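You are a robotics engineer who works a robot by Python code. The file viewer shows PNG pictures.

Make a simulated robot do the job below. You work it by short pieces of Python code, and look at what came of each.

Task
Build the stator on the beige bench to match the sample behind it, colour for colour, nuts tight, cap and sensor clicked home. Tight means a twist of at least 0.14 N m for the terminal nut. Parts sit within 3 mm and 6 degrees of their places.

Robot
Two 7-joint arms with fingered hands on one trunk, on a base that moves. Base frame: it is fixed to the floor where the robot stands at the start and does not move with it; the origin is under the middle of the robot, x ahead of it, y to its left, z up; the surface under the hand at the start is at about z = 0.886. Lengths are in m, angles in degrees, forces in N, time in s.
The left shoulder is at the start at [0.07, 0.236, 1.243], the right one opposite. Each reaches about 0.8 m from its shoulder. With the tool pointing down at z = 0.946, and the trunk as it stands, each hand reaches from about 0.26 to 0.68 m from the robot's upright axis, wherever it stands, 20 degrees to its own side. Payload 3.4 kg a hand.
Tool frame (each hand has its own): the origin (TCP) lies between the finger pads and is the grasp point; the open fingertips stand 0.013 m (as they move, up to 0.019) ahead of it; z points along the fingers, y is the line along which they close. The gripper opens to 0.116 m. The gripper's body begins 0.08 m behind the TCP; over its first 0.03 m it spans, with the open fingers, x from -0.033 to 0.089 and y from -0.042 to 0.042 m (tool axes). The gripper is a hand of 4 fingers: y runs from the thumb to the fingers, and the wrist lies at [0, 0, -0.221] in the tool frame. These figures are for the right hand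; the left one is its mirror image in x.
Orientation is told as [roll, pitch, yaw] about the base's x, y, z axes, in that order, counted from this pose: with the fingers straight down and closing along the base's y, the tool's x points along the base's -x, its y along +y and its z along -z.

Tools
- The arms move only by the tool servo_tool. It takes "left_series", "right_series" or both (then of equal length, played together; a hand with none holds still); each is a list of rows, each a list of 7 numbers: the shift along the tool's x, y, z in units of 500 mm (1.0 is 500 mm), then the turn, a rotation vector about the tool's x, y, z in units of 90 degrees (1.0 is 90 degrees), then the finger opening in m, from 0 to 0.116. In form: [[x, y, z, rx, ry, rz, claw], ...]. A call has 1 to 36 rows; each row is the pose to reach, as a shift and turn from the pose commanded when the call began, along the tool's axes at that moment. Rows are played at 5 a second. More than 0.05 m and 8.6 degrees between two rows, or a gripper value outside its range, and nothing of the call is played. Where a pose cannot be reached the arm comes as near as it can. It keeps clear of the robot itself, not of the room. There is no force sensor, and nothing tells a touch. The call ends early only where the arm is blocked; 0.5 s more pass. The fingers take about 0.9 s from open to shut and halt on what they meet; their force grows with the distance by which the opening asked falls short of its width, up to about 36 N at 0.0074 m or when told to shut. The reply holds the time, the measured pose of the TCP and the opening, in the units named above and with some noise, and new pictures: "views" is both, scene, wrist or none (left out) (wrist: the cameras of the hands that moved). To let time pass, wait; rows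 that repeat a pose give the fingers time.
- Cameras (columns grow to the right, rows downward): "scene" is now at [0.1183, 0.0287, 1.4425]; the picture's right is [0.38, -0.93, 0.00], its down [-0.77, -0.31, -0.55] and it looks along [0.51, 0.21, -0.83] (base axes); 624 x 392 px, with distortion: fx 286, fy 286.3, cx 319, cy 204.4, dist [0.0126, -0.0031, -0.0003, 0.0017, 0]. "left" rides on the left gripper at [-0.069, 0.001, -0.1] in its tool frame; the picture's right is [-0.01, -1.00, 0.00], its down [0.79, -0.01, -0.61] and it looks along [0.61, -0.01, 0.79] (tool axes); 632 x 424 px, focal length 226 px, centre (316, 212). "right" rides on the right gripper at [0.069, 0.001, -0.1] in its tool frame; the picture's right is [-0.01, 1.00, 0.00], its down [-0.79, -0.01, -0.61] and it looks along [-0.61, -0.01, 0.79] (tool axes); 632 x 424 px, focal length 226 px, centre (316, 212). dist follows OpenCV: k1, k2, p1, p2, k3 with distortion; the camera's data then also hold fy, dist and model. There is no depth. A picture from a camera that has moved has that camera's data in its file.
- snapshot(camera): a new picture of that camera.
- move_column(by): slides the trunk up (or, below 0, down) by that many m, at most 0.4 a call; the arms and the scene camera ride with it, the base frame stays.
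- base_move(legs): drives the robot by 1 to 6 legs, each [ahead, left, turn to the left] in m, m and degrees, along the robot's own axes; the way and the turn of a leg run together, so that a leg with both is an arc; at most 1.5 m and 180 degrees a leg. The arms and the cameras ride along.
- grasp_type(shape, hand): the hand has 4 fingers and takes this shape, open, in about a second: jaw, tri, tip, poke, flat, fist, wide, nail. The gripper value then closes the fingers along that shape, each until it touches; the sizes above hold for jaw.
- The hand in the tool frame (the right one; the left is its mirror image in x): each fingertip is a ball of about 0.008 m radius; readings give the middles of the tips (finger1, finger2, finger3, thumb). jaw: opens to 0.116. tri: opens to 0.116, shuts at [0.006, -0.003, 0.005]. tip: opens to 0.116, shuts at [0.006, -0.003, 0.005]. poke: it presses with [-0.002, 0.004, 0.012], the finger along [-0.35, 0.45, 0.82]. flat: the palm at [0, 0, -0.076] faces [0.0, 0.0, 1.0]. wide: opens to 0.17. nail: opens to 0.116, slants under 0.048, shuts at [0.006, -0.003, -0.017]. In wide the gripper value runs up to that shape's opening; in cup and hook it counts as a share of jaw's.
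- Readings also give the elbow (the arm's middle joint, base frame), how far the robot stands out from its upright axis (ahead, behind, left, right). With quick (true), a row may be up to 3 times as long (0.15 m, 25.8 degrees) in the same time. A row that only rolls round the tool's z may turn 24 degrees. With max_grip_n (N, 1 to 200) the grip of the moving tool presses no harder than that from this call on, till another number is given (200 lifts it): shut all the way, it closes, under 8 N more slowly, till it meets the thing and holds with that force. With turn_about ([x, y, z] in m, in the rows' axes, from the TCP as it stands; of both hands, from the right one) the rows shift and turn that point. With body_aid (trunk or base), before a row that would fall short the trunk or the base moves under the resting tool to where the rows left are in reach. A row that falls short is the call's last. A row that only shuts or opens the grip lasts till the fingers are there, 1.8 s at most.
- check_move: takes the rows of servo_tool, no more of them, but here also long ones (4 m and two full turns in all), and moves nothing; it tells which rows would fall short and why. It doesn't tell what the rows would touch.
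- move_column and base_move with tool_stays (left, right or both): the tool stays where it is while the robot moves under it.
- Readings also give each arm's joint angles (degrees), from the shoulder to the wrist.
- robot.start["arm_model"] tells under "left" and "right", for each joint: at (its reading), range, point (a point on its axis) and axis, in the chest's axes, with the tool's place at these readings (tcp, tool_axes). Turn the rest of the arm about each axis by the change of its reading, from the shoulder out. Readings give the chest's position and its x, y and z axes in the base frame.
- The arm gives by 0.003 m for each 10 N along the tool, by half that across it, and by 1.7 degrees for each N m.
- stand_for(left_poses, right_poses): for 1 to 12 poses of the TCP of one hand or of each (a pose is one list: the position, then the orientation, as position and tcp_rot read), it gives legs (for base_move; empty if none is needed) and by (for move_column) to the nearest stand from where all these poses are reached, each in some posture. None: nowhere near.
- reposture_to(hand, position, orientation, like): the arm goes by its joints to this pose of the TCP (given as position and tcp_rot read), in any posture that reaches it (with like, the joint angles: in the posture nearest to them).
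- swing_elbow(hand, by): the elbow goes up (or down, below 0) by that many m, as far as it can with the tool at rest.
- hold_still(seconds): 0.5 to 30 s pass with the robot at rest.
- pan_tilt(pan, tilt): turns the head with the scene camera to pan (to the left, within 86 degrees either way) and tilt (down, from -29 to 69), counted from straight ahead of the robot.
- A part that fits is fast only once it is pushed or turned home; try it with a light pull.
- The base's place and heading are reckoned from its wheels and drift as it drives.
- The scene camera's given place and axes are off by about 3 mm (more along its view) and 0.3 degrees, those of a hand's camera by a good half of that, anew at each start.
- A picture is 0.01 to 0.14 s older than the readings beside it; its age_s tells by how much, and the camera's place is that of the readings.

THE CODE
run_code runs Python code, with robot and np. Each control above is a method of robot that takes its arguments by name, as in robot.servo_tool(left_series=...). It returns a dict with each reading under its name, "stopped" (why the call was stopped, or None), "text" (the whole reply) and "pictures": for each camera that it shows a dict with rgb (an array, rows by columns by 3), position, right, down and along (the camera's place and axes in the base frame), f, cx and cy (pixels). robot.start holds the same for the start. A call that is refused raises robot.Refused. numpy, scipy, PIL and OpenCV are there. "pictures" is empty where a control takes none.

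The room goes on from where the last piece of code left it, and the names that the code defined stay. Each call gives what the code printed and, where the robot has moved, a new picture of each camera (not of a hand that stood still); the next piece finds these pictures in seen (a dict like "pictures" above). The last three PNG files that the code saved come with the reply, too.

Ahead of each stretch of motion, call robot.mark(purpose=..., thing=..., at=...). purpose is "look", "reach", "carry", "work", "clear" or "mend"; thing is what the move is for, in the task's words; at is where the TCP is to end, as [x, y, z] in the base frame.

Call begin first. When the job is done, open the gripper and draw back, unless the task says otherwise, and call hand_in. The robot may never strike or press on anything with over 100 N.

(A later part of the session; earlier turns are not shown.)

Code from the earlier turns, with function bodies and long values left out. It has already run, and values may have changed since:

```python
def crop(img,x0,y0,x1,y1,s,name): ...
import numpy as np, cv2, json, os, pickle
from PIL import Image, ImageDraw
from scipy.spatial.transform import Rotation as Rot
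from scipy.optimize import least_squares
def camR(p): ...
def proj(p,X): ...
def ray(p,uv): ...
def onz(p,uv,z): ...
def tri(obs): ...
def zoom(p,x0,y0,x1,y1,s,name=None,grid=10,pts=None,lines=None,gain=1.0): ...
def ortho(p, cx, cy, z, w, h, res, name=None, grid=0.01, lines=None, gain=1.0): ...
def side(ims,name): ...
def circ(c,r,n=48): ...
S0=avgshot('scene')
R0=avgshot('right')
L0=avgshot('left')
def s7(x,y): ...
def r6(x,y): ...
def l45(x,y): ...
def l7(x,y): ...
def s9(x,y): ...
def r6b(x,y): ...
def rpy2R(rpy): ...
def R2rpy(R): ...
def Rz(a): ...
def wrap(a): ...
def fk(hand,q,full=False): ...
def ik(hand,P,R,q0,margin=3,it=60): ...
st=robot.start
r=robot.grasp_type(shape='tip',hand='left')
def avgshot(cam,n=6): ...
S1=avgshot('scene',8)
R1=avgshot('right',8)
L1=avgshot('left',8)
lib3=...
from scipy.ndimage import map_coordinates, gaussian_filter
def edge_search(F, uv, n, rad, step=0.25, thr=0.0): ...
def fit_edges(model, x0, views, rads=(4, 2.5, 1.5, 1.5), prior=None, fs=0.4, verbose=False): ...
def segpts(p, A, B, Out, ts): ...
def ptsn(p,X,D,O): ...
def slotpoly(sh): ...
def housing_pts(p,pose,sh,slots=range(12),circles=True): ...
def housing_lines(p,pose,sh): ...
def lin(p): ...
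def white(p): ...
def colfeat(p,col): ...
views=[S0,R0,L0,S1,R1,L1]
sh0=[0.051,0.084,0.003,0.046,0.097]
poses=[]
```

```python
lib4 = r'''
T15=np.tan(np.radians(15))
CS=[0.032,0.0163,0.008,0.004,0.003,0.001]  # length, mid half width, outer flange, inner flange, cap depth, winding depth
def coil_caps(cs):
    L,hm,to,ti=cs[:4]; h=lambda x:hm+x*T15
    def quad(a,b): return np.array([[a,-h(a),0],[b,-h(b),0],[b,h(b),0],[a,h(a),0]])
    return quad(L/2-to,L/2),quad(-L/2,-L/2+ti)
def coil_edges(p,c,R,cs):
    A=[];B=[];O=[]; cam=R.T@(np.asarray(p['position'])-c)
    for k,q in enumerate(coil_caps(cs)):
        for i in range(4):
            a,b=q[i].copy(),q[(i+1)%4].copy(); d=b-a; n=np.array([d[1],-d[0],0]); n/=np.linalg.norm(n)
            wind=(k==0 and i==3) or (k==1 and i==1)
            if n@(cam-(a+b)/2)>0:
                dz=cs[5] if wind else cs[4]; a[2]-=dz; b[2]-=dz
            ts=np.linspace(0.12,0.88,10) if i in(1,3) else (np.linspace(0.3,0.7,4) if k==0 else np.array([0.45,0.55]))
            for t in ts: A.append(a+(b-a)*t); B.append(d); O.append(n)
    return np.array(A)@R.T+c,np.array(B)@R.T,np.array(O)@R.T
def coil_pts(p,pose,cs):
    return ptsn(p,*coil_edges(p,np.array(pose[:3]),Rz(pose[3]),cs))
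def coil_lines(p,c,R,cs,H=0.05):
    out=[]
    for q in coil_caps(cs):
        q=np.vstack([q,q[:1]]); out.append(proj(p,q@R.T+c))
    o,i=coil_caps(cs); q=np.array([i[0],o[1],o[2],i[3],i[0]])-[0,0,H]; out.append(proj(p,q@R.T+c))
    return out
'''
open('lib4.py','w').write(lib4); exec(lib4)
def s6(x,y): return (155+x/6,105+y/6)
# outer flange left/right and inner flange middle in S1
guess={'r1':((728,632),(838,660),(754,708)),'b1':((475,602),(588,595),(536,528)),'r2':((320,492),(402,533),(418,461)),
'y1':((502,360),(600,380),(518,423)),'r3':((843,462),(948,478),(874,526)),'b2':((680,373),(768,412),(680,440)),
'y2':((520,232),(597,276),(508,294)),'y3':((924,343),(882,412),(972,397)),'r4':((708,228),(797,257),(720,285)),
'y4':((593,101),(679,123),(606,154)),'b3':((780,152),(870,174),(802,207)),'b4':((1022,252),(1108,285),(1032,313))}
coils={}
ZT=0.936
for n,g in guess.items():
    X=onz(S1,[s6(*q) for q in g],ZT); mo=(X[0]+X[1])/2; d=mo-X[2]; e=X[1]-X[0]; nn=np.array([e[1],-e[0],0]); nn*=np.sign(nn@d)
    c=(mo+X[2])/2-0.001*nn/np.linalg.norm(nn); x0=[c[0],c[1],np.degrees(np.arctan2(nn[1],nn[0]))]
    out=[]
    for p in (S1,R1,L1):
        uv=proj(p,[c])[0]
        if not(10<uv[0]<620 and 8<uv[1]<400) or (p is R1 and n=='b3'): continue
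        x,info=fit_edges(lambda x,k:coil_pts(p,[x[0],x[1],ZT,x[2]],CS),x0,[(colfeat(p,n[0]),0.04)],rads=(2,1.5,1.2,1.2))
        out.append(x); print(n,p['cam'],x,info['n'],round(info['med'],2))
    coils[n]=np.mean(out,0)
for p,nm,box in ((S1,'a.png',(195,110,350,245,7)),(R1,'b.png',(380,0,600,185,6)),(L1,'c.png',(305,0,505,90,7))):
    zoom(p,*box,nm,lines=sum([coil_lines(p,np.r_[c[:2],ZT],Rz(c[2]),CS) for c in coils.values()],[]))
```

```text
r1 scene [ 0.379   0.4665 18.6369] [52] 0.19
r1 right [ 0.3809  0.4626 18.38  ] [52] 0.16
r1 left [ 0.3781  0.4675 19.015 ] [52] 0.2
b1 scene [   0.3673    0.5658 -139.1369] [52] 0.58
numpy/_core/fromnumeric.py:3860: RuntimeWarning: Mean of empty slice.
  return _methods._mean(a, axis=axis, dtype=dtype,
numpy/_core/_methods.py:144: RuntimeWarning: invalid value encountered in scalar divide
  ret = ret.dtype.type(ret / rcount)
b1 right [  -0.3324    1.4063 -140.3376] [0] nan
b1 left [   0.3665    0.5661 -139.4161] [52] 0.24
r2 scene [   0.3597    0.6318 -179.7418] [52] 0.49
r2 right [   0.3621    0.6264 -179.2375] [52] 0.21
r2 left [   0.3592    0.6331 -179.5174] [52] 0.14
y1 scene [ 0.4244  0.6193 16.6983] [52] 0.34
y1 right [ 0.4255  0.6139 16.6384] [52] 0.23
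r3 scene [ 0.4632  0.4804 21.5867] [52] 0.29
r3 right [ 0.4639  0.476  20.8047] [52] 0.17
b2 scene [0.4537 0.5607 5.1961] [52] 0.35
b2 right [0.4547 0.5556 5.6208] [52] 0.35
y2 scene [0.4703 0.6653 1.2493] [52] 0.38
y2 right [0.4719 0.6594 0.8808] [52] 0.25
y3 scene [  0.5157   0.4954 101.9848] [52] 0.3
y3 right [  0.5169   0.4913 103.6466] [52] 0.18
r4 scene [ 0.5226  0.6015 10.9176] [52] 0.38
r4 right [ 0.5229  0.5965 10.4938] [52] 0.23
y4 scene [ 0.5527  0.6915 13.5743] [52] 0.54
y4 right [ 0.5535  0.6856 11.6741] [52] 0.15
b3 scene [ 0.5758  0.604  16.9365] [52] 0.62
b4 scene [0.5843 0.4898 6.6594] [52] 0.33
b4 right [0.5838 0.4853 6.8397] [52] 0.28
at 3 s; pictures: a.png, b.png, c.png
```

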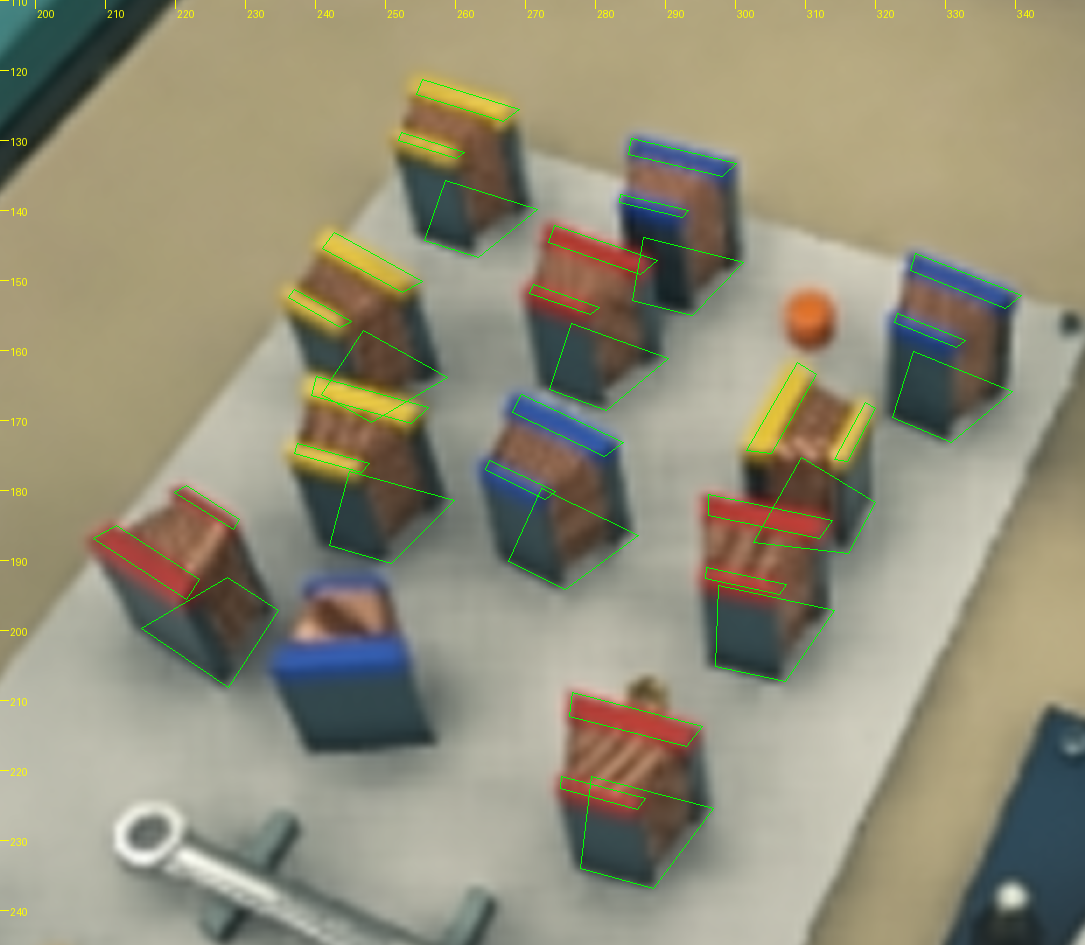

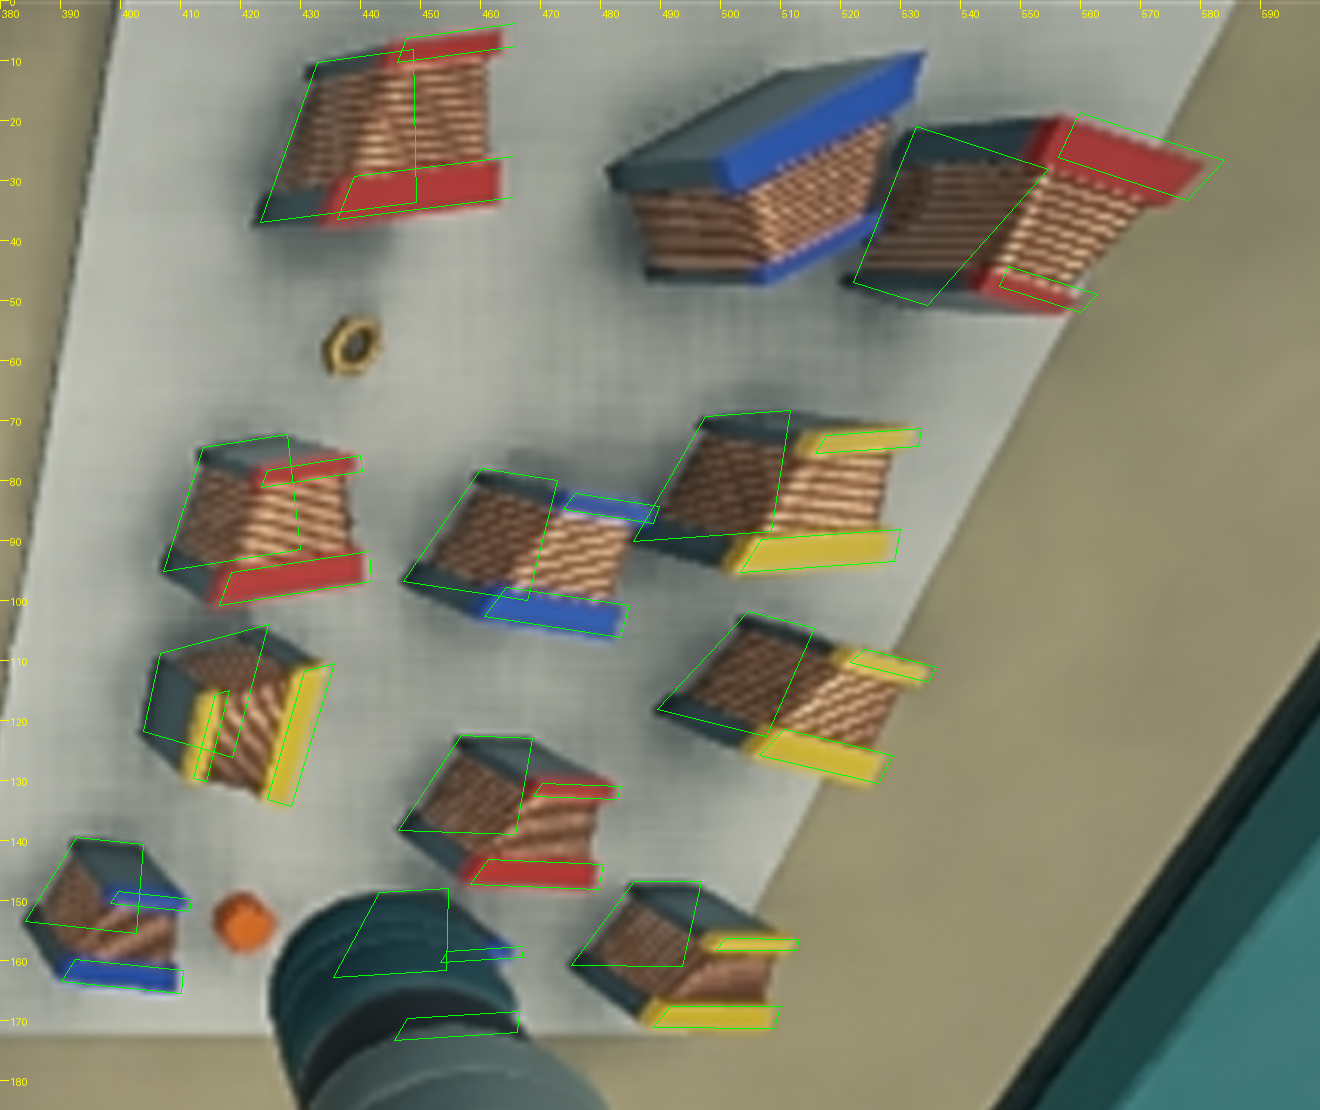

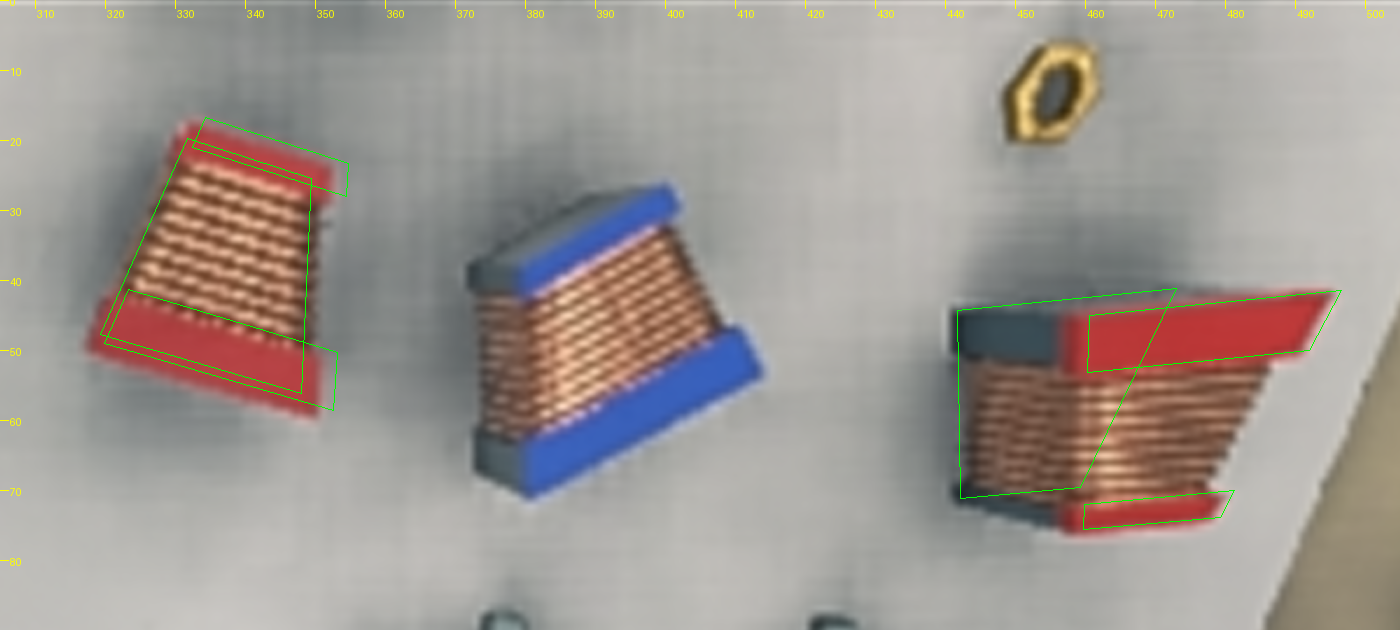

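```python
coils['b1']=np.array([0.3668,0.566,-139.3])
lib5 = r'''
from scipy.spatial.transform import Slerp
LOG=[]; cmd={}; last={}
def sync(r,hands=('left','right')):
    for h in hands:
        rp=np.array(r[h+'_tcp_rot'],float)
        cmd[h]=dict(P=np.array(r[h+'_position'],float),rpy=rp,g=min(0.116,r[h+'_finger_gap']))
def rows_of(h,poses):
    P0=cmd[h]['P']; R0=rpy2R(cmd[h]['rpy']); out=[]
    for P,rpy,g in poses:
        d=R0.T@(np.asarray(P)-P0); rv=Rot.from_matrix(R0.T@rpy2R(rpy)).as_rotvec(degrees=True)
        out.append([float(v) for v in list(d/0.5)+list(rv/90)+[g]])
    return out
def path(h,wps,n=None,v=0.04,w=8.0,rnd=0.25,ease=True):
    # wps: dicts with P, yaw or rpy (unwrapped), g, v ; corners rounded
    c=cmd[h]; S=[np.r_[c['P'],c['rpy'],c['g']]]; T=[0.]
    for q in wps:
        s=S[-1].copy()
        if 'P' in q: s[:3]=q['P']
        if 'dP' in q: s[:3]+=q['dP']
        if 'yaw' in q: s[5]=q['yaw']
        if 'rpy' in q: s[3:6]=q['rpy']
        if 'g' in q: s[6]=q['g']
        d=s-S[-1]; T.append(T[-1]+max(np.linalg.norm(d[:3])/q.get('v',v),np.linalg.norm(d[3:6])/q.get('w',w),q.get('n',0),1e-3)); S.append(s)
    S=np.array(S); T=np.array(T)
    N=int(np.ceil(T[-1]+(1 if ease else 0)-1e-6)); N=max(N,n or 1)
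    st=np.ones(N)
    if ease and N>2: st[0]=0.55; st[-1]=0.45
    t=np.cumsum(st)/st.sum()*T[-1]
    out=np.stack([np.interp(t,T,S[:,k]) for k in range(7)],1)
    return [(s[:3],s[3:6],float(np.clip(s[6],0,0.17))) for s in out]
def brief(r,hs):
    for h in hs:
        print(h,'t',r['clock'],'pos',r[h+'_position'],'rot',r[h+'_tcp_rot'],'gap',r[h+'_finger_gap'],'| cmd',np.round(cmd[h]['P'],4),np.round(cmd[h]['rpy'],1),'q',r[h+'_joint angles'],'chestz',r['chest position'][2],'STOP' if r['stopped'] else '',r['stopped'] or '')
def play(left=None,right=None,check=False,quiet=False,**kw):
    ps={h:p for h,p in (('left',left),('right',right)) if p}
    N=max(len(p) for p in ps.values())
    for h in ps: ps[h]=ps[h]+[ps[h][-1]]*(N-len(ps[h]))
    if check:
        return robot.check_move(**{h+'_series':rows_of(h,p[:36]) for h,p in ps.items()})['text']
    for i in range(0,N,36):
        r=robot.servo_tool(**{h+'_series':rows_of(h,p[i:i+36]) for h,p in ps.items()},**kw)
        for h,p in ps.items():
            P,rpy,g=p[i:i+36][-1]; cmd[h]=dict(P=np.array(P),rpy=np.array(rpy),g=g)
        last.update(r); LOG.append(({k:v for k,v in r.items() if k not in('pictures',)},{h:dict(cmd[h]) for h in cmd}))
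        if r['stopped']: print('STOPPED',r['text']); break
    if not quiet: brief(r,ps)
    return r
SHOTS=[]
def shot(cam,n=4,tag=''):
    p=avgshot(cam,n); p['tag']=tag; p['read']={k:v for k,v in last.items() if k not in('pictures','text')}; p['cmd']={h:dict(cmd[h]) for h in cmd}; SHOTS.append(p); return p
'''
open('lib5.py','w').write(lib5); exec(lib5)
cmd['left']=dict(P=np.array([0.2852,0.6408,1.1675]),rpy=np.array([0,0,13.4]),g=0.116)
cmd['right']=dict(P=np.array([0.5105,0.2975,1.2537]),rpy=np.array([0,0,13.4]),g=0.116)
c=coils['r1']
pl=path('left',[dict(P=[0.379,0.467,1.005],yaw=c[2]-90,g=0.048)],n=13)
pr=path('right',[dict(P=[0.55,-0.06,1.13],yaw=103)],n=13)
print(len(pl),len(pr)); print(play(pl,pr,check=True))
```

```text
13 13
every row is in reach
left fingertips at the last pose, as now bent (base frame): [[0.447, 0.469, 1.001], [0.434, 0.505, 1.001], [0.309, 0.463, 1.001], [0.322, 0.427, 1.001]]
right fingertips at the last pose, as now bent (base frame): [[0.488, -0.094, 1.126], [0.48, -0.057, 1.126], [0.608, -0.028, 1.125], [0.617, -0.065, 1.125]]
at 3 s; pictures: scene
```

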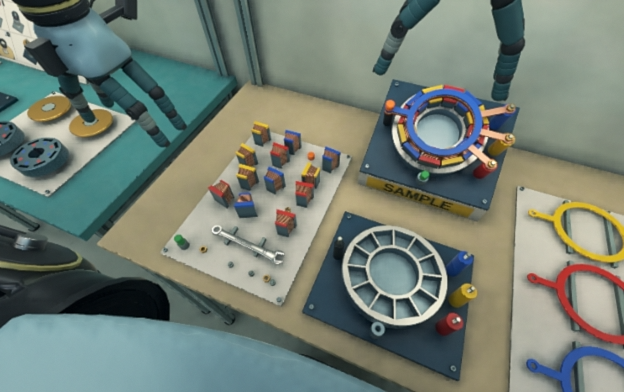

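```python
robot.mark(purpose='reach',thing='red coil',at=[0.379,0.467,0.926])
r=play(pl,pr); print(r['text'])
A=shot('left'); S2=shot('scene'); R2=shot('right')
zoom(A,0,0,632,424,2,'a.png',grid=50,lines=sum([coil_lines(A,np.r_[c[:2],ZT],Rz(c[2]),CS) for c in coils.values()],[])+housing_lines(A,[0.4185,0.2285,0.92,12.9],[0.052,0.0855,0.003,0.0465,0.0975]))
zoom(S2,150,0,450,280,4,'b.png',grid=50)
```

```text
left t 7.4 pos [0.3788, 0.4664, 1.0074] rot [-0.3, -0.2, -71.3] gap 0.0475 | cmd [0.379 0.467 1.005] [  0.    0.  -71.3] q [-38.6, 133.4, 30.7, 129.2, 108.1, -57.8, 64.8] chestz 1.2425  
right t 7.4 pos [0.5488, -0.0606, 1.1306] rot [0.1, -0.1, 103.2] gap 0.116 | cmd [ 0.55 -0.06  1.13] [  0.   0. 103.] q [133.7, 73.9, -119.0, 111.5, -74.6, 98.3, 35.9] chestz 1.2425  
clock: 7.4
left_position: [0.3788, 0.4664, 1.0074]
left_tcp_rot: [-0.3, -0.2, -71.3]
left_finger_gap: 0.0475
left_shape: tip
left_fingertips: [[-0.019, 0.0313, 0.0037], [0.0198, 0.0322, 0.0045], [0.0194, -0.0324, 0.0049], [-0.0188, -0.032, 0.0052]]
left_joint angles: [-38.6, 133.4, 30.7, 129.2, 108.1, -57.8, 64.8]
left_elbow: [0.1748, 0.6376, 1.3817]
right_position: [0.5488, -0.0606, 1.1306]
right_tcp_rot: [0.1, -0.1, 103.2]
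right_finger_gap: 0.116
right_shape: jaw
right_fingertips: [[0.0194, 0.0659, 0.0051], [-0.0194, 0.0658, 0.0052], [-0.019, -0.0657, 0.0052], [0.019, -0.0653, 0.0052]]
right_joint angles: [133.7, 73.9, -119.0, 111.5, -74.6, 98.3, 35.9]
right_elbow: [0.3304, -0.2689, 1.2982]
left joints allow a turn about the tool's z of: [240.0, -110.0]
right joints allow a turn about the tool's z of: [140.0, -200.0]
trunk travel left (down, up): [-0.75, 0.19]
robot x, y, heading: [0.0691, 0.1792, 13.7]
stands out: [0.489, 0.263, 0.499, 0.562]
chest position: [0.0685, 0.1739, 1.2425]
chest axes: [[0.9728, 0.2317, -0.0021], [-0.2317, 0.9728, 0.0005], [0.0022, 0.0, 1.0]]
head pan, tilt: [22.0, 56.3]
at 7 s; pictures: scene, right, left, a.png, b.png
```

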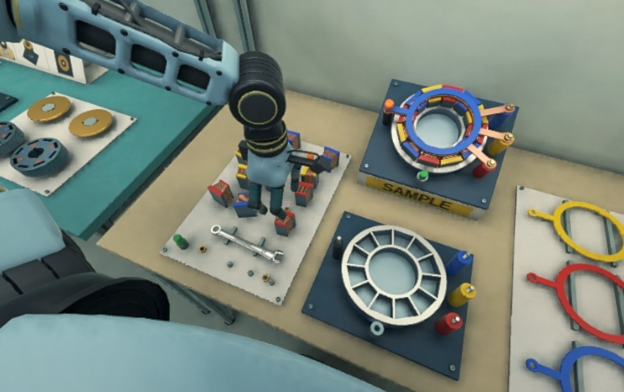

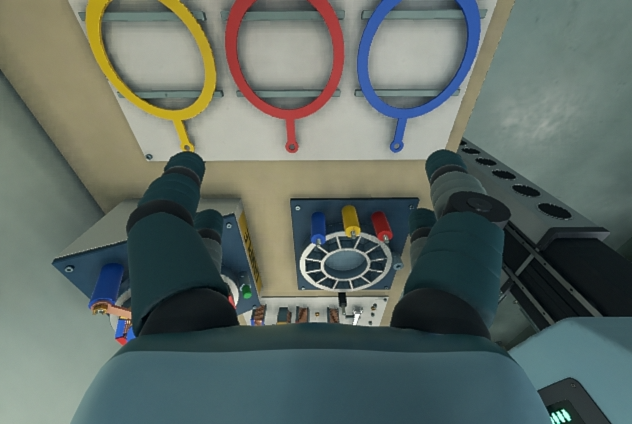

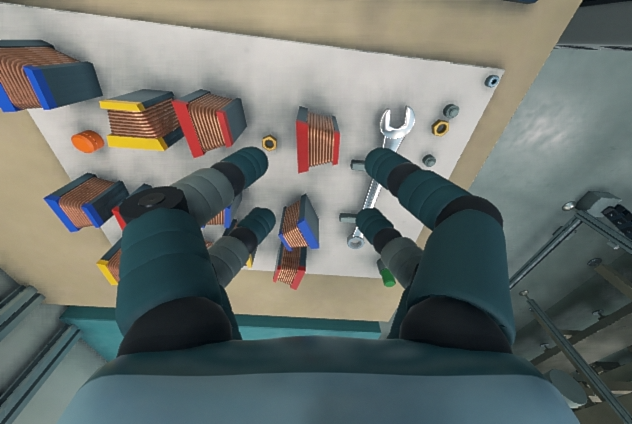

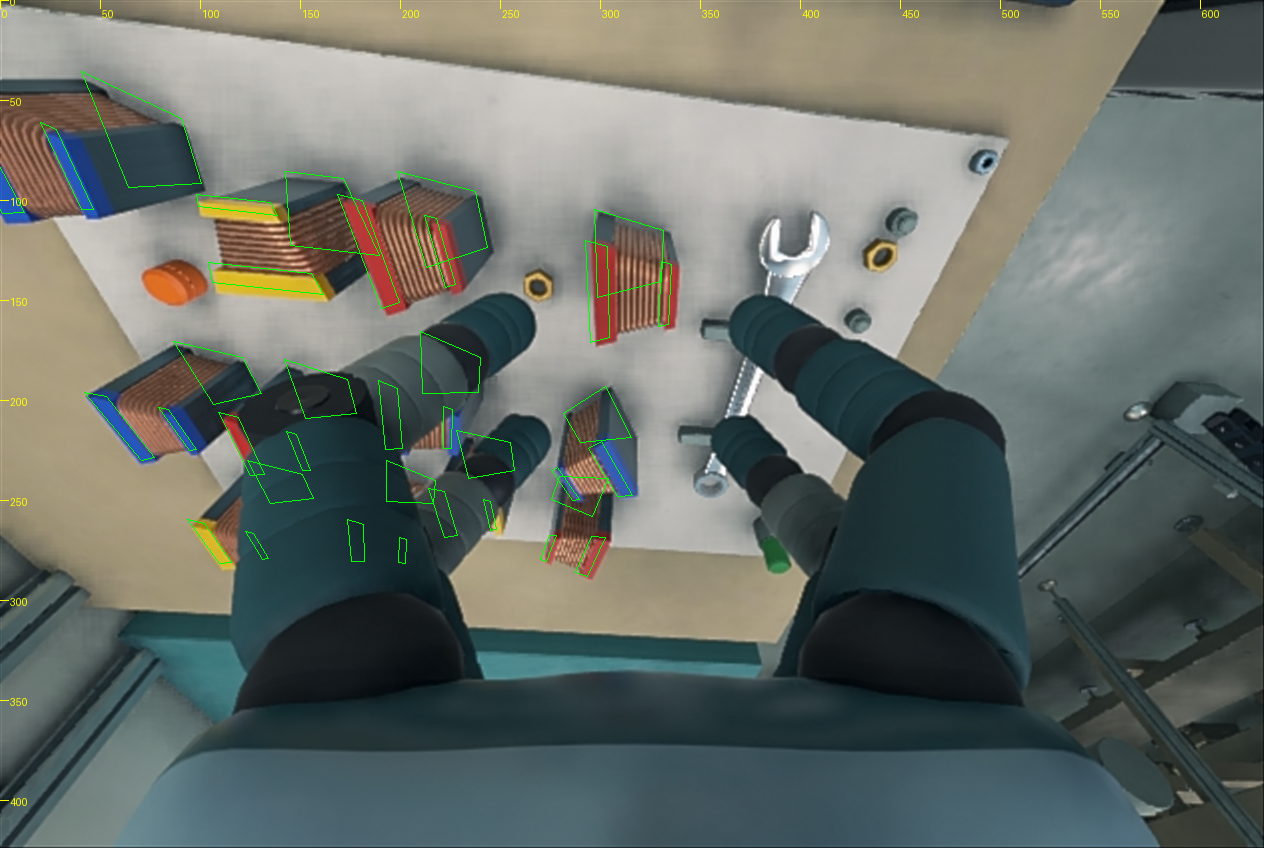

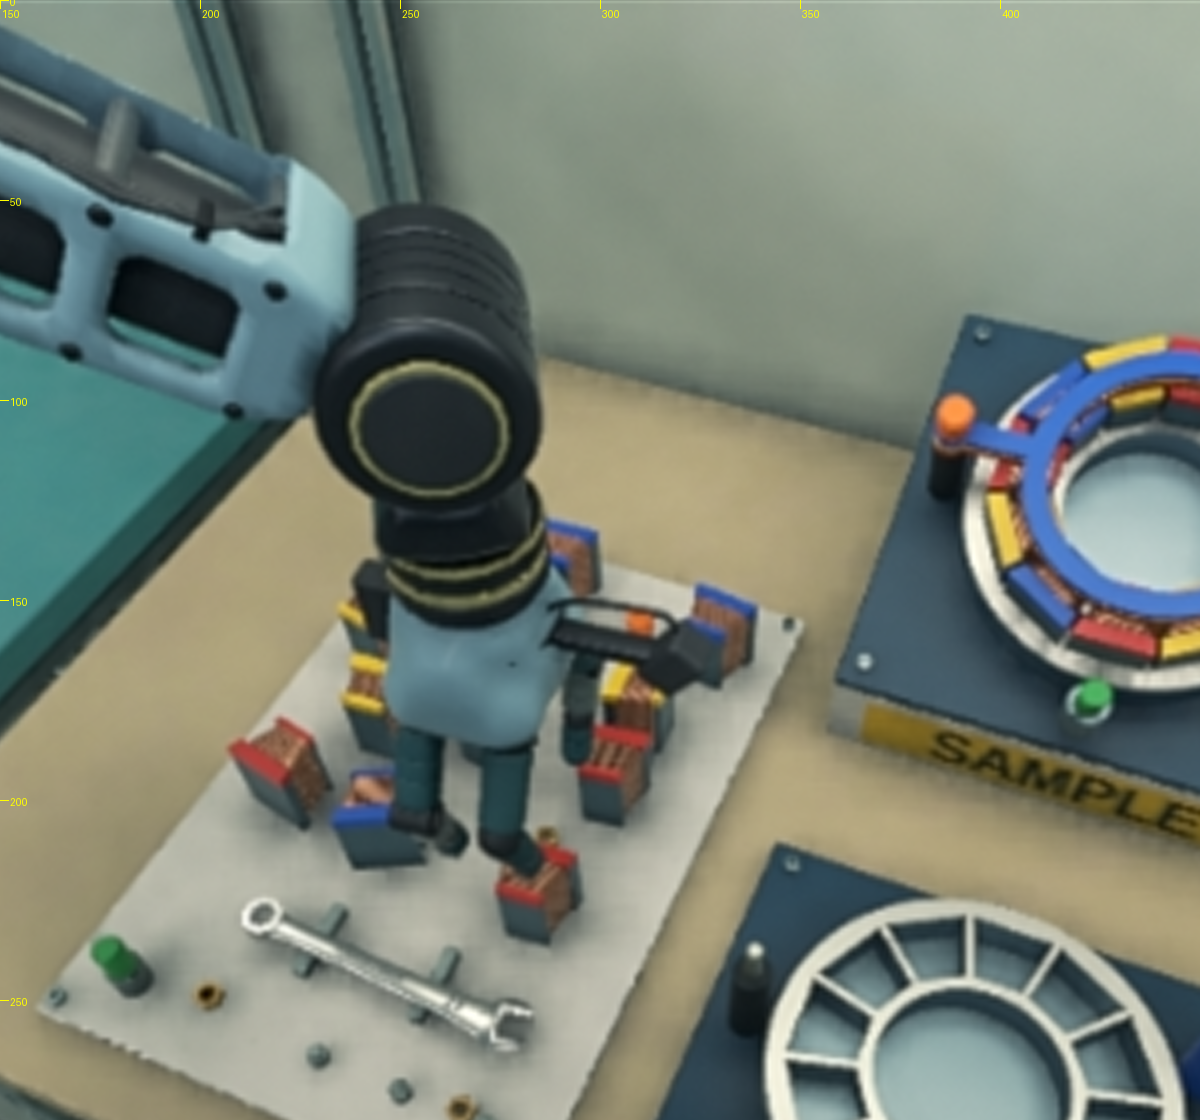

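```python
def toolcam(p,P,R): return R.T@(p['position']-P), camR(p)@R
print(toolcam(A,np.array(r['left_position']),rpy2R(r['left_tcp_rot'])))
print(toolcam(A,cmd['left']['P'],rpy2R(cmd['left']['rpy'])))
print(toolcam(L0,np.array(st['left_position']),rpy2R(st['left_tcp_rot'])))
print(toolcam(R2,cmd['right']['P'],rpy2R(cmd['right']['rpy'])))
# rectify onto the plane x=-0.019 of the tool
def planeview(p,P,R,x,y0,y1,z0,z1,res,name=None,gain=1.5,circs=[]):
    W,H=int((y1-y0)/res),int((z1-z0)/res); jj,ii=np.meshgrid(np.arange(W),np.arange(H))
    X=np.stack([np.full(ii.shape,x),y1-jj*res,z0+ii*res],-1).reshape(-1,3)@R.T+P
    uv=proj(p,X).reshape(H,W,2).astype(np.float32)
    o=cv2.remap(np.asarray(p['rgb']).astype(np.float32)*gain,uv[...,0],uv[...,1],cv2.INTER_CUBIC)
    im=Image.fromarray(np.clip(o,0,255).astype(np.uint8)); d=ImageDraw.Draw(im)
    for k in range(-10,11):
        d.line([((y1-k*.01)/res,0),((y1-k*.01)/res,H)],fill=(255,255,0) if k==0 else (120,120,0)); d.text(((y1-k*.01)/res+2,2),str(k*10),fill=(255,255,0))
        d.line([(0,(k*.01-z0)/res),(W,(k*.01-z0)/res)],fill=(120,120,0)); d.text((2,(k*.01-z0)/res),str(k*10),fill=(255,255,0))
    if name: im.save(name)
    return im
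planeview(A,cmd['left']['P'],rpy2R(cmd['left']['rpy']),-0.019,-0.08,0.08,-0.08,0.035,0.00013,'a.png')
zoom(A,170,100,460,260,4.5,'b.png',gain=1.5)
zoom(S2,235,165,315,240,12,'c.png',gain=1.4)
```

```text
(array([-0.0682, -0.0005, -0.1002]), array([[-0.0089, -1.    ,  0.003 ],
       [ 0.7947, -0.0088, -0.607 ],
       [ 0.607 , -0.003 ,  0.7947]]))
(array([-0.0683, -0.0003, -0.1028]), array([[-0.0092, -1.    , -0.0023],
       [ 0.7968, -0.006 , -0.6042],
       [ 0.6042, -0.0074,  0.7968]]))
(array([-0.0687,  0.0006, -0.1004]), array([[-0.0096, -1.    , -0.0019],
       [ 0.7956, -0.0065, -0.6058],
       [ 0.6058, -0.0073,  0.7956]]))
(array([ 0.0679,  0.0011, -0.1007]), array([[-0.0058,  1.    , -0.0022],
       [-0.7944, -0.0059, -0.6074],
       [-0.6074, -0.0017,  0.7944]]))
at 7 s; pictures: a.png, b.png, c.png
```

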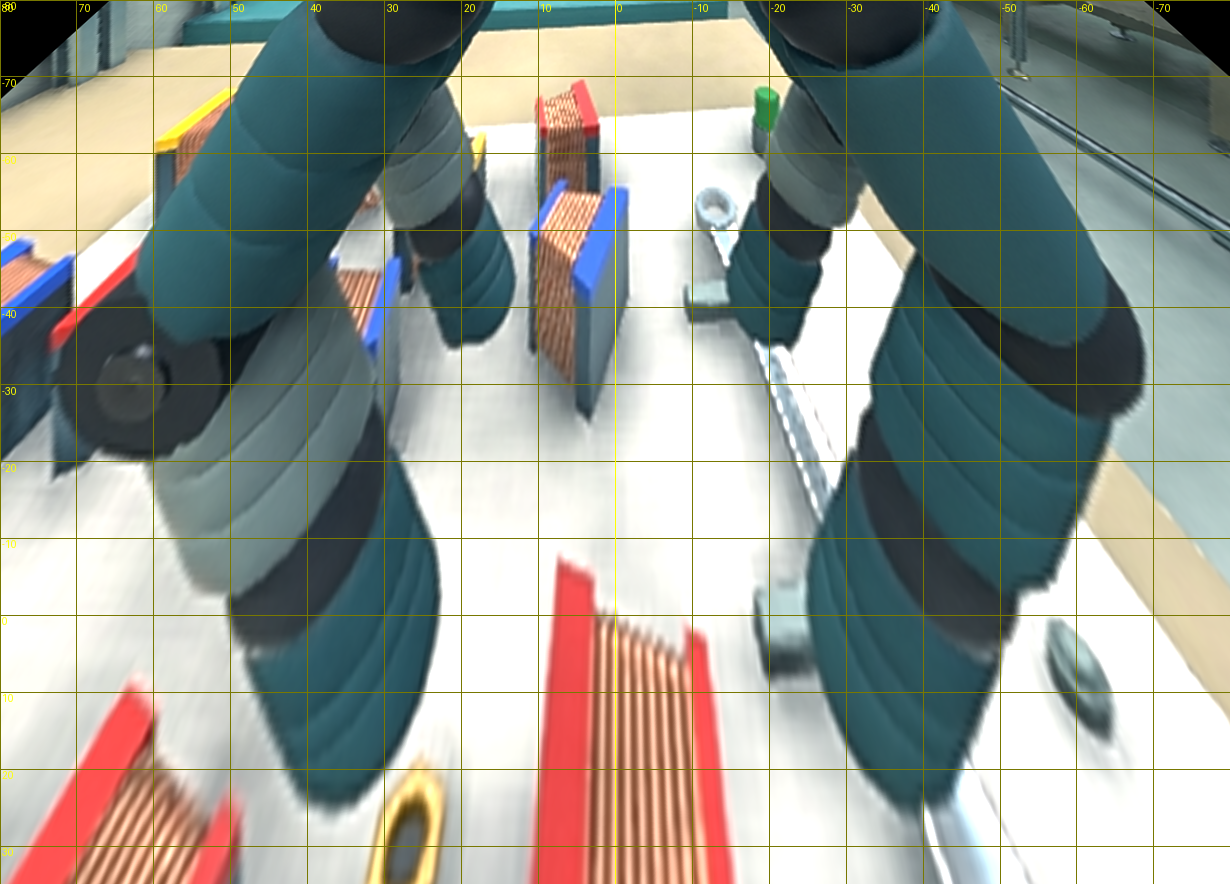

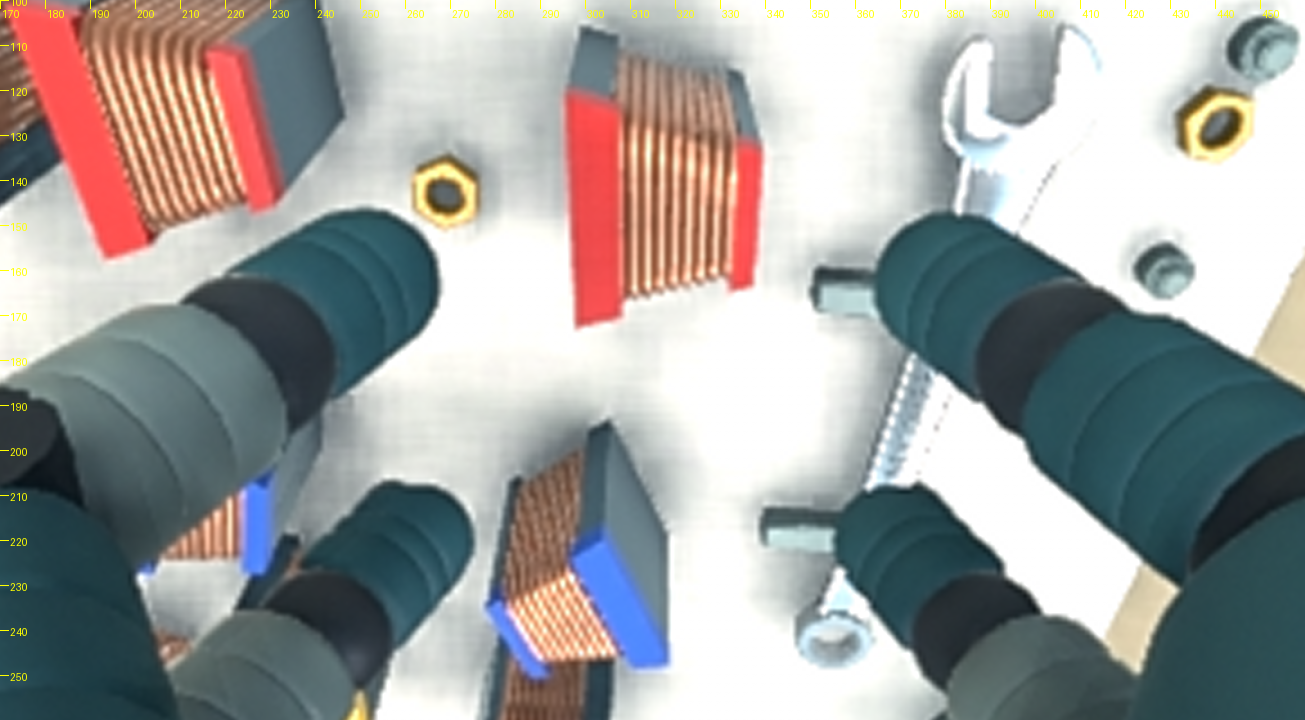

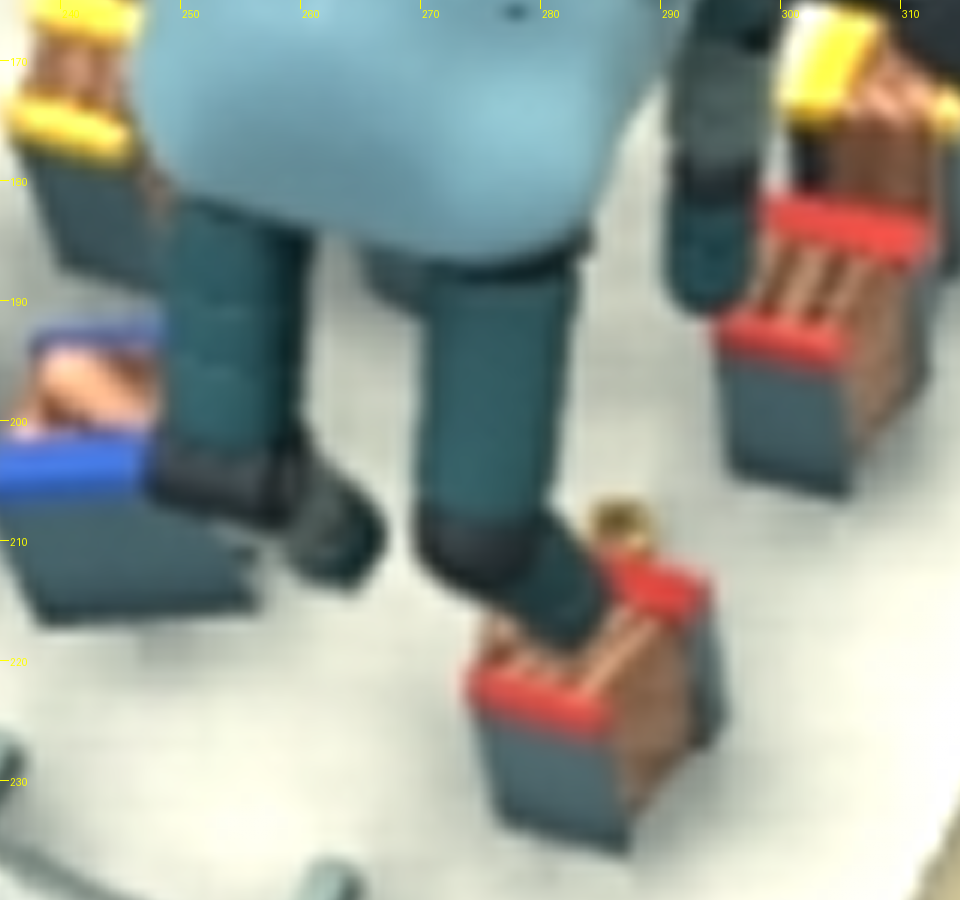

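```python
def fitcoil(p,n,x0,zt=None,cs=None,rads=(4,2.5,1.5,1.5),thr=0.06):
    zt=ZT if zt is None else zt; cs=CS if cs is None else cs
    F=colfeat(p,n[0]); best=None
    for dx,dy in ((0,0),(.002,0),(-.002,0),(0,.002),(0,-.002)):
        x,info=fit_edges(lambda x,k:coil_pts(p,[x[0],x[1],zt,x[2]],cs),np.array(x0)+[dx,dy,0],[(F,thr)],rads=rads,prior=lambda x:(x-x0)*[20,20,0.02])
        sc=info['n'][0]/(info['med']+0.15) if info['n'][0] else 0
        if best is None or sc>best[0]: best=(sc,x,info)
    return best[1],best[2]
init={}
for n in ('r1','r3','y3','b1','r2','b3'):
    x,info=fitcoil(A,n,coils[n]); init[n]=x; print(n,x,coils[n],info['n'],round(info['med'],2))
items=[(A,'r1'),(A,'r3'),(A,'y3'),(A,'b1'),(A,'r2'),(L1,'r1'),(L1,'b1'),(L1,'r2')]
x0=list(CS)
for p,n in items: x0+=list(fitcoil(p,n,coils[n])[0])
def model(x,k):
    p,n=items[k]; c=x[6+3*k:9+3*k]; return coil_pts(p,[c[0],c[1],ZT,c[2]],x[:6])
x,info=fit_edges(model,x0,[(colfeat(p,n[0]),0.06) for p,n in items],rads=(1.5,1.2,1.2))
print(x[:6]*1000,info['med'],info['n']); print(x[6:].reshape(-1,3))
zoom(A,270,95,360,185,10,'a.png',lines=coil_lines(A,np.r_[x[6:8],ZT],Rz(x[8]),x[:6]))
zoom(A,90,80,250,165,8,'b.png',lines=coil_lines(A,np.r_[x[9:11],ZT],Rz(x[11]),x[:6])+coil_lines(A,np.r_[x[12:14],ZT],Rz(x[14]),x[:6]))
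```

```text
r1 [ 0.3765  0.4653 18.7319] [ 0.3793  0.4655 18.6773] [52] 0.18
r3 [ 0.4611  0.4802 21.1015] [ 0.4636  0.4782 21.1957] [52] 0.35
y3 [  0.5176   0.4964 104.3781] [  0.5163   0.4934 102.8157] [46] 0.11
b1 [   0.3649    0.5658 -139.0929] [   0.3668    0.566  -139.3   ] [52] 0.2
r2 [   0.3573    0.6321 -179.6385] [   0.3603    0.6304 -179.4989] [48] 0.15
b3 [ 0.5763  0.6073 15.7735] [ 0.5758  0.604  16.9365] [36] 0.14
[32.8986 16.4089  8.862   4.2067  6.1953  0.6546] 0.1091736703187296 [52, 52, 45, 51, 52, 52, 52, 52]
[[   0.3766    0.4661   18.7908]
 [   0.4614    0.4803   21.2183]
 [   0.52      0.4973  104.3694]
 [   0.3647    0.5654 -139.553 ]
 [   0.357     0.6321 -179.6852]
 [   0.3787    0.4667   18.6768]
 [   0.3664    0.5656 -139.5396]
 [   0.3589    0.6331 -179.3976]]
at 7 s; pictures: a.png, b.png
```

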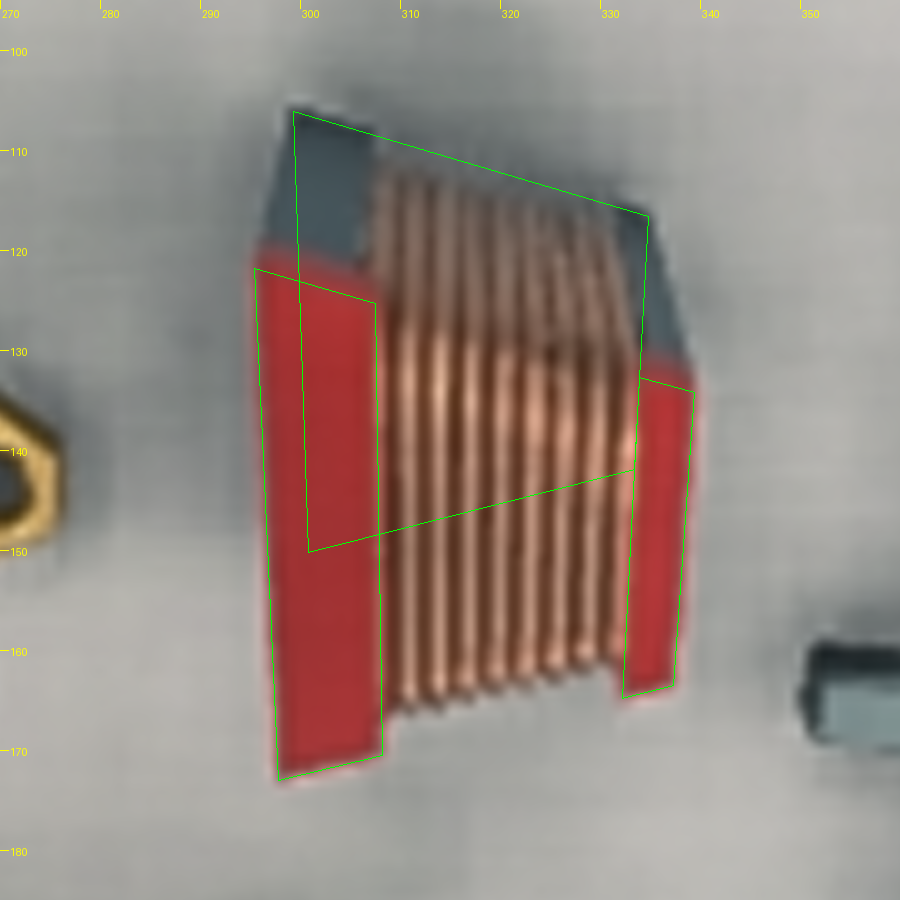

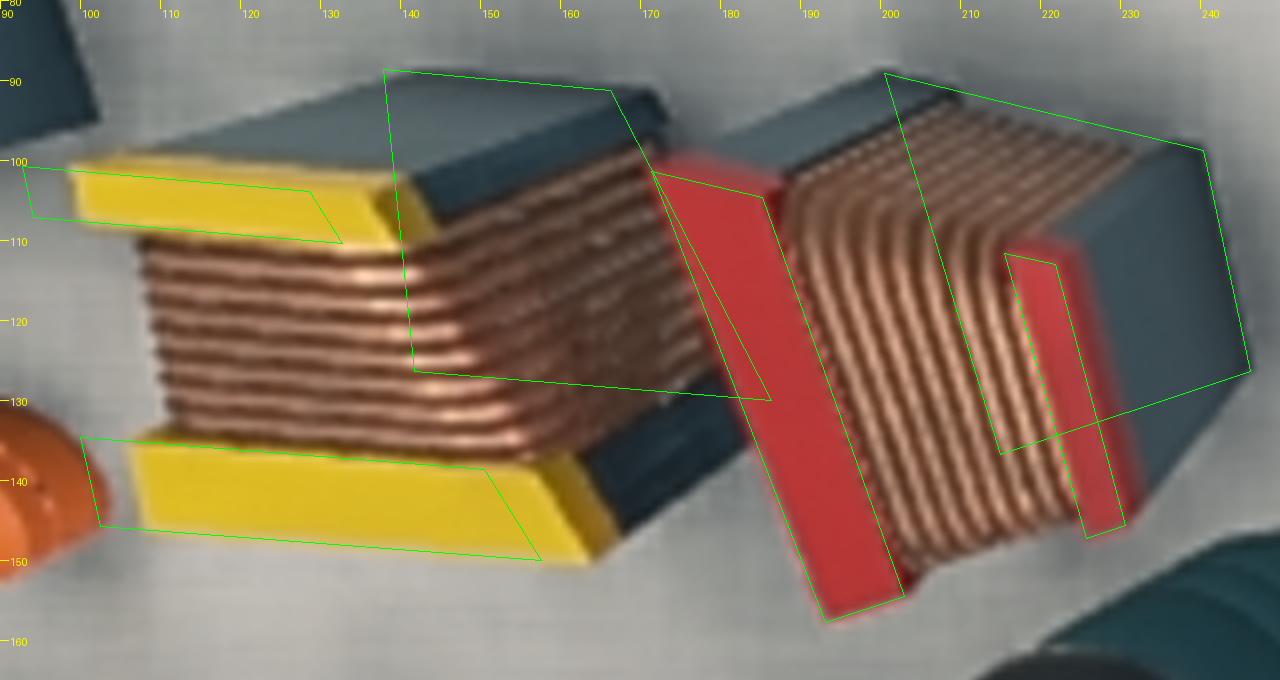

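```python
lib6 = r'''
def colfeat(p,col):
    a=np.asarray(p['rgb'],float)/255; r,g,b=a[...,0],a[...,1],a[...,2]; m=a.max(2)+0.08
    if col=='r': return (r-g-1.0*np.maximum(g-b,0))/m
    if col=='b': return (b-g)/m
    if col=='y': return (g-b-0.5*np.maximum(r-g,0))/m
    if col=='g': return (g-(r+b)/2)/m
    if col=='o': return (r-b)/m
def mkR(right,along):
    a=np.array(along,float); a/=np.linalg.norm(a); r=np.array(right,float); r-=a*(r@a); r/=np.linalg.norm(r); return np.array([r,np.cross(a,r),a])
NOM={'left':(np.array([-0.0686,0.0005,-0.1003]),mkR([-0.0093,-1,-0.001],[0.606,-0.0064,0.7955])),
     'right':(np.array([0.0686,0.0008,-0.1003]),mkR([-0.0075,1,-0.001],[-0.606,-0.0045,0.7955]))}
CAL={'left':np.zeros(6),'right':np.zeros(6)}
def tool_of(p):
    t,Rc=NOM[p['cam']]; R=camR(p).T@Rc; return np.asarray(p['position'])-R@t,R
def cal(p,d=None,local=False):
    h=p['cam']; d=CAL[h] if d is None else d; t,Rc=NOM[h]
    P,R=(np.zeros(3),np.eye(3)) if local else tool_of(p)
    Rn=Rc@Rot.from_rotvec(d[3:6]).as_matrix().T@R.T
    q=dict(p); q.update(position=P+R@(t+d[:3]),right=Rn[0],down=Rn[1],along=Rn[2]); q['tool']=(P,R); return q
def sphere_pts(p,C,r,dirv,span=70,n=15):
    v=C-np.asarray(p['position']); D=np.linalg.norm(v); v/=D
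    e1=dirv-v*(dirv@v); e1/=np.linalg.norm(e1); e2=np.cross(v,e1); a=np.radians(np.linspace(-span,span,n))
    e=np.cos(a)[:,None]*e1+np.sin(a)[:,None]*e2; t=-np.sin(a)[:,None]*e1+np.cos(a)[:,None]*e2
    X=C-v*r*r/D+e*r*np.sqrt(1-r*r/D/D); return ptsn(p,X,t,e)
'''
open('lib6.py','w').write(lib6); exec(lib6)
L0['cam']='left'; R0['cam']='right'; S0['cam']='scene'
def tipfit(p,tips,rr=0.008):
    q=cal(p,local=True); F=-np.asarray(p['rgb'],float)[...,0]/255; out=[];pts=[]
    for T in tips:
        T=np.array(T); dv=np.array([0,-np.sign(T[1])*0.35,0.94])
        x,info=fit_edges(lambda x,k:sphere_pts(q,np.array([x[0],x[1],T[2]]),x[2],dv,80),[T[0],T[1],rr],[(F,0.03)],rads=(4,2.5,1.5),prior=lambda x:np.array([(x[2]-rr)*500]))
        out.append(np.r_[x,info['med'],info['n']]); pts.append(sphere_pts(q,np.array([x[0],x[1],T[2]]),x[2],dv,80)[0])
    return np.array(out),np.vstack(pts)
tipsA=[[-0.019,0.032,0.005],[0.019,0.032,0.005],[0.019,-0.032,0.005],[-0.019,-0.032,0.005]]
o,pts=tipfit(A,tipsA); print(o); zoom(A,220,130,410,245,6,'a.png',pts=pts,gain=1.4)
tips0=[[-0.019,0.066,0.005],[0.019,0.066,0.005],[0.019,-0.066,0.005],[-0.019,-0.066,0.005]]
o,pts=tipfit(L1,tips0); print(o); zoom(L1,140,130,490,245,3.5,'b.png',pts=pts,gain=1.4)
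print(tool_of(A)[0],R2rpy(tool_of(A)[1]),tool_of(L1)[0],R2rpy(tool_of(L1)[1]))
```

```text
[[-0.0195  0.0322  0.0078  0.0675 15.    ]
 [ 0.0182  0.0329  0.0085  0.215  15.    ]
 [ 0.0179 -0.0327  0.0084  0.2386 14.    ]
 [-0.0196 -0.0324  0.0079  0.0761 15.    ]]
[[-0.02    0.0662  0.0075  0.234  11.    ]
 [ 0.0183  0.0674  0.0081  0.0956 14.    ]
 [ 0.0198 -0.0701  0.0107  0.1575  9.    ]
 [-0.0193 -0.067   0.008   0.0632 14.    ]]
[0.3781 0.4668 1.0073] [ -0.0747  -0.1285 -71.3243] [0.285  0.6416 1.1677] [-0.031   0.1535 13.4059]
at 7 s; pictures: a.png, b.png
```

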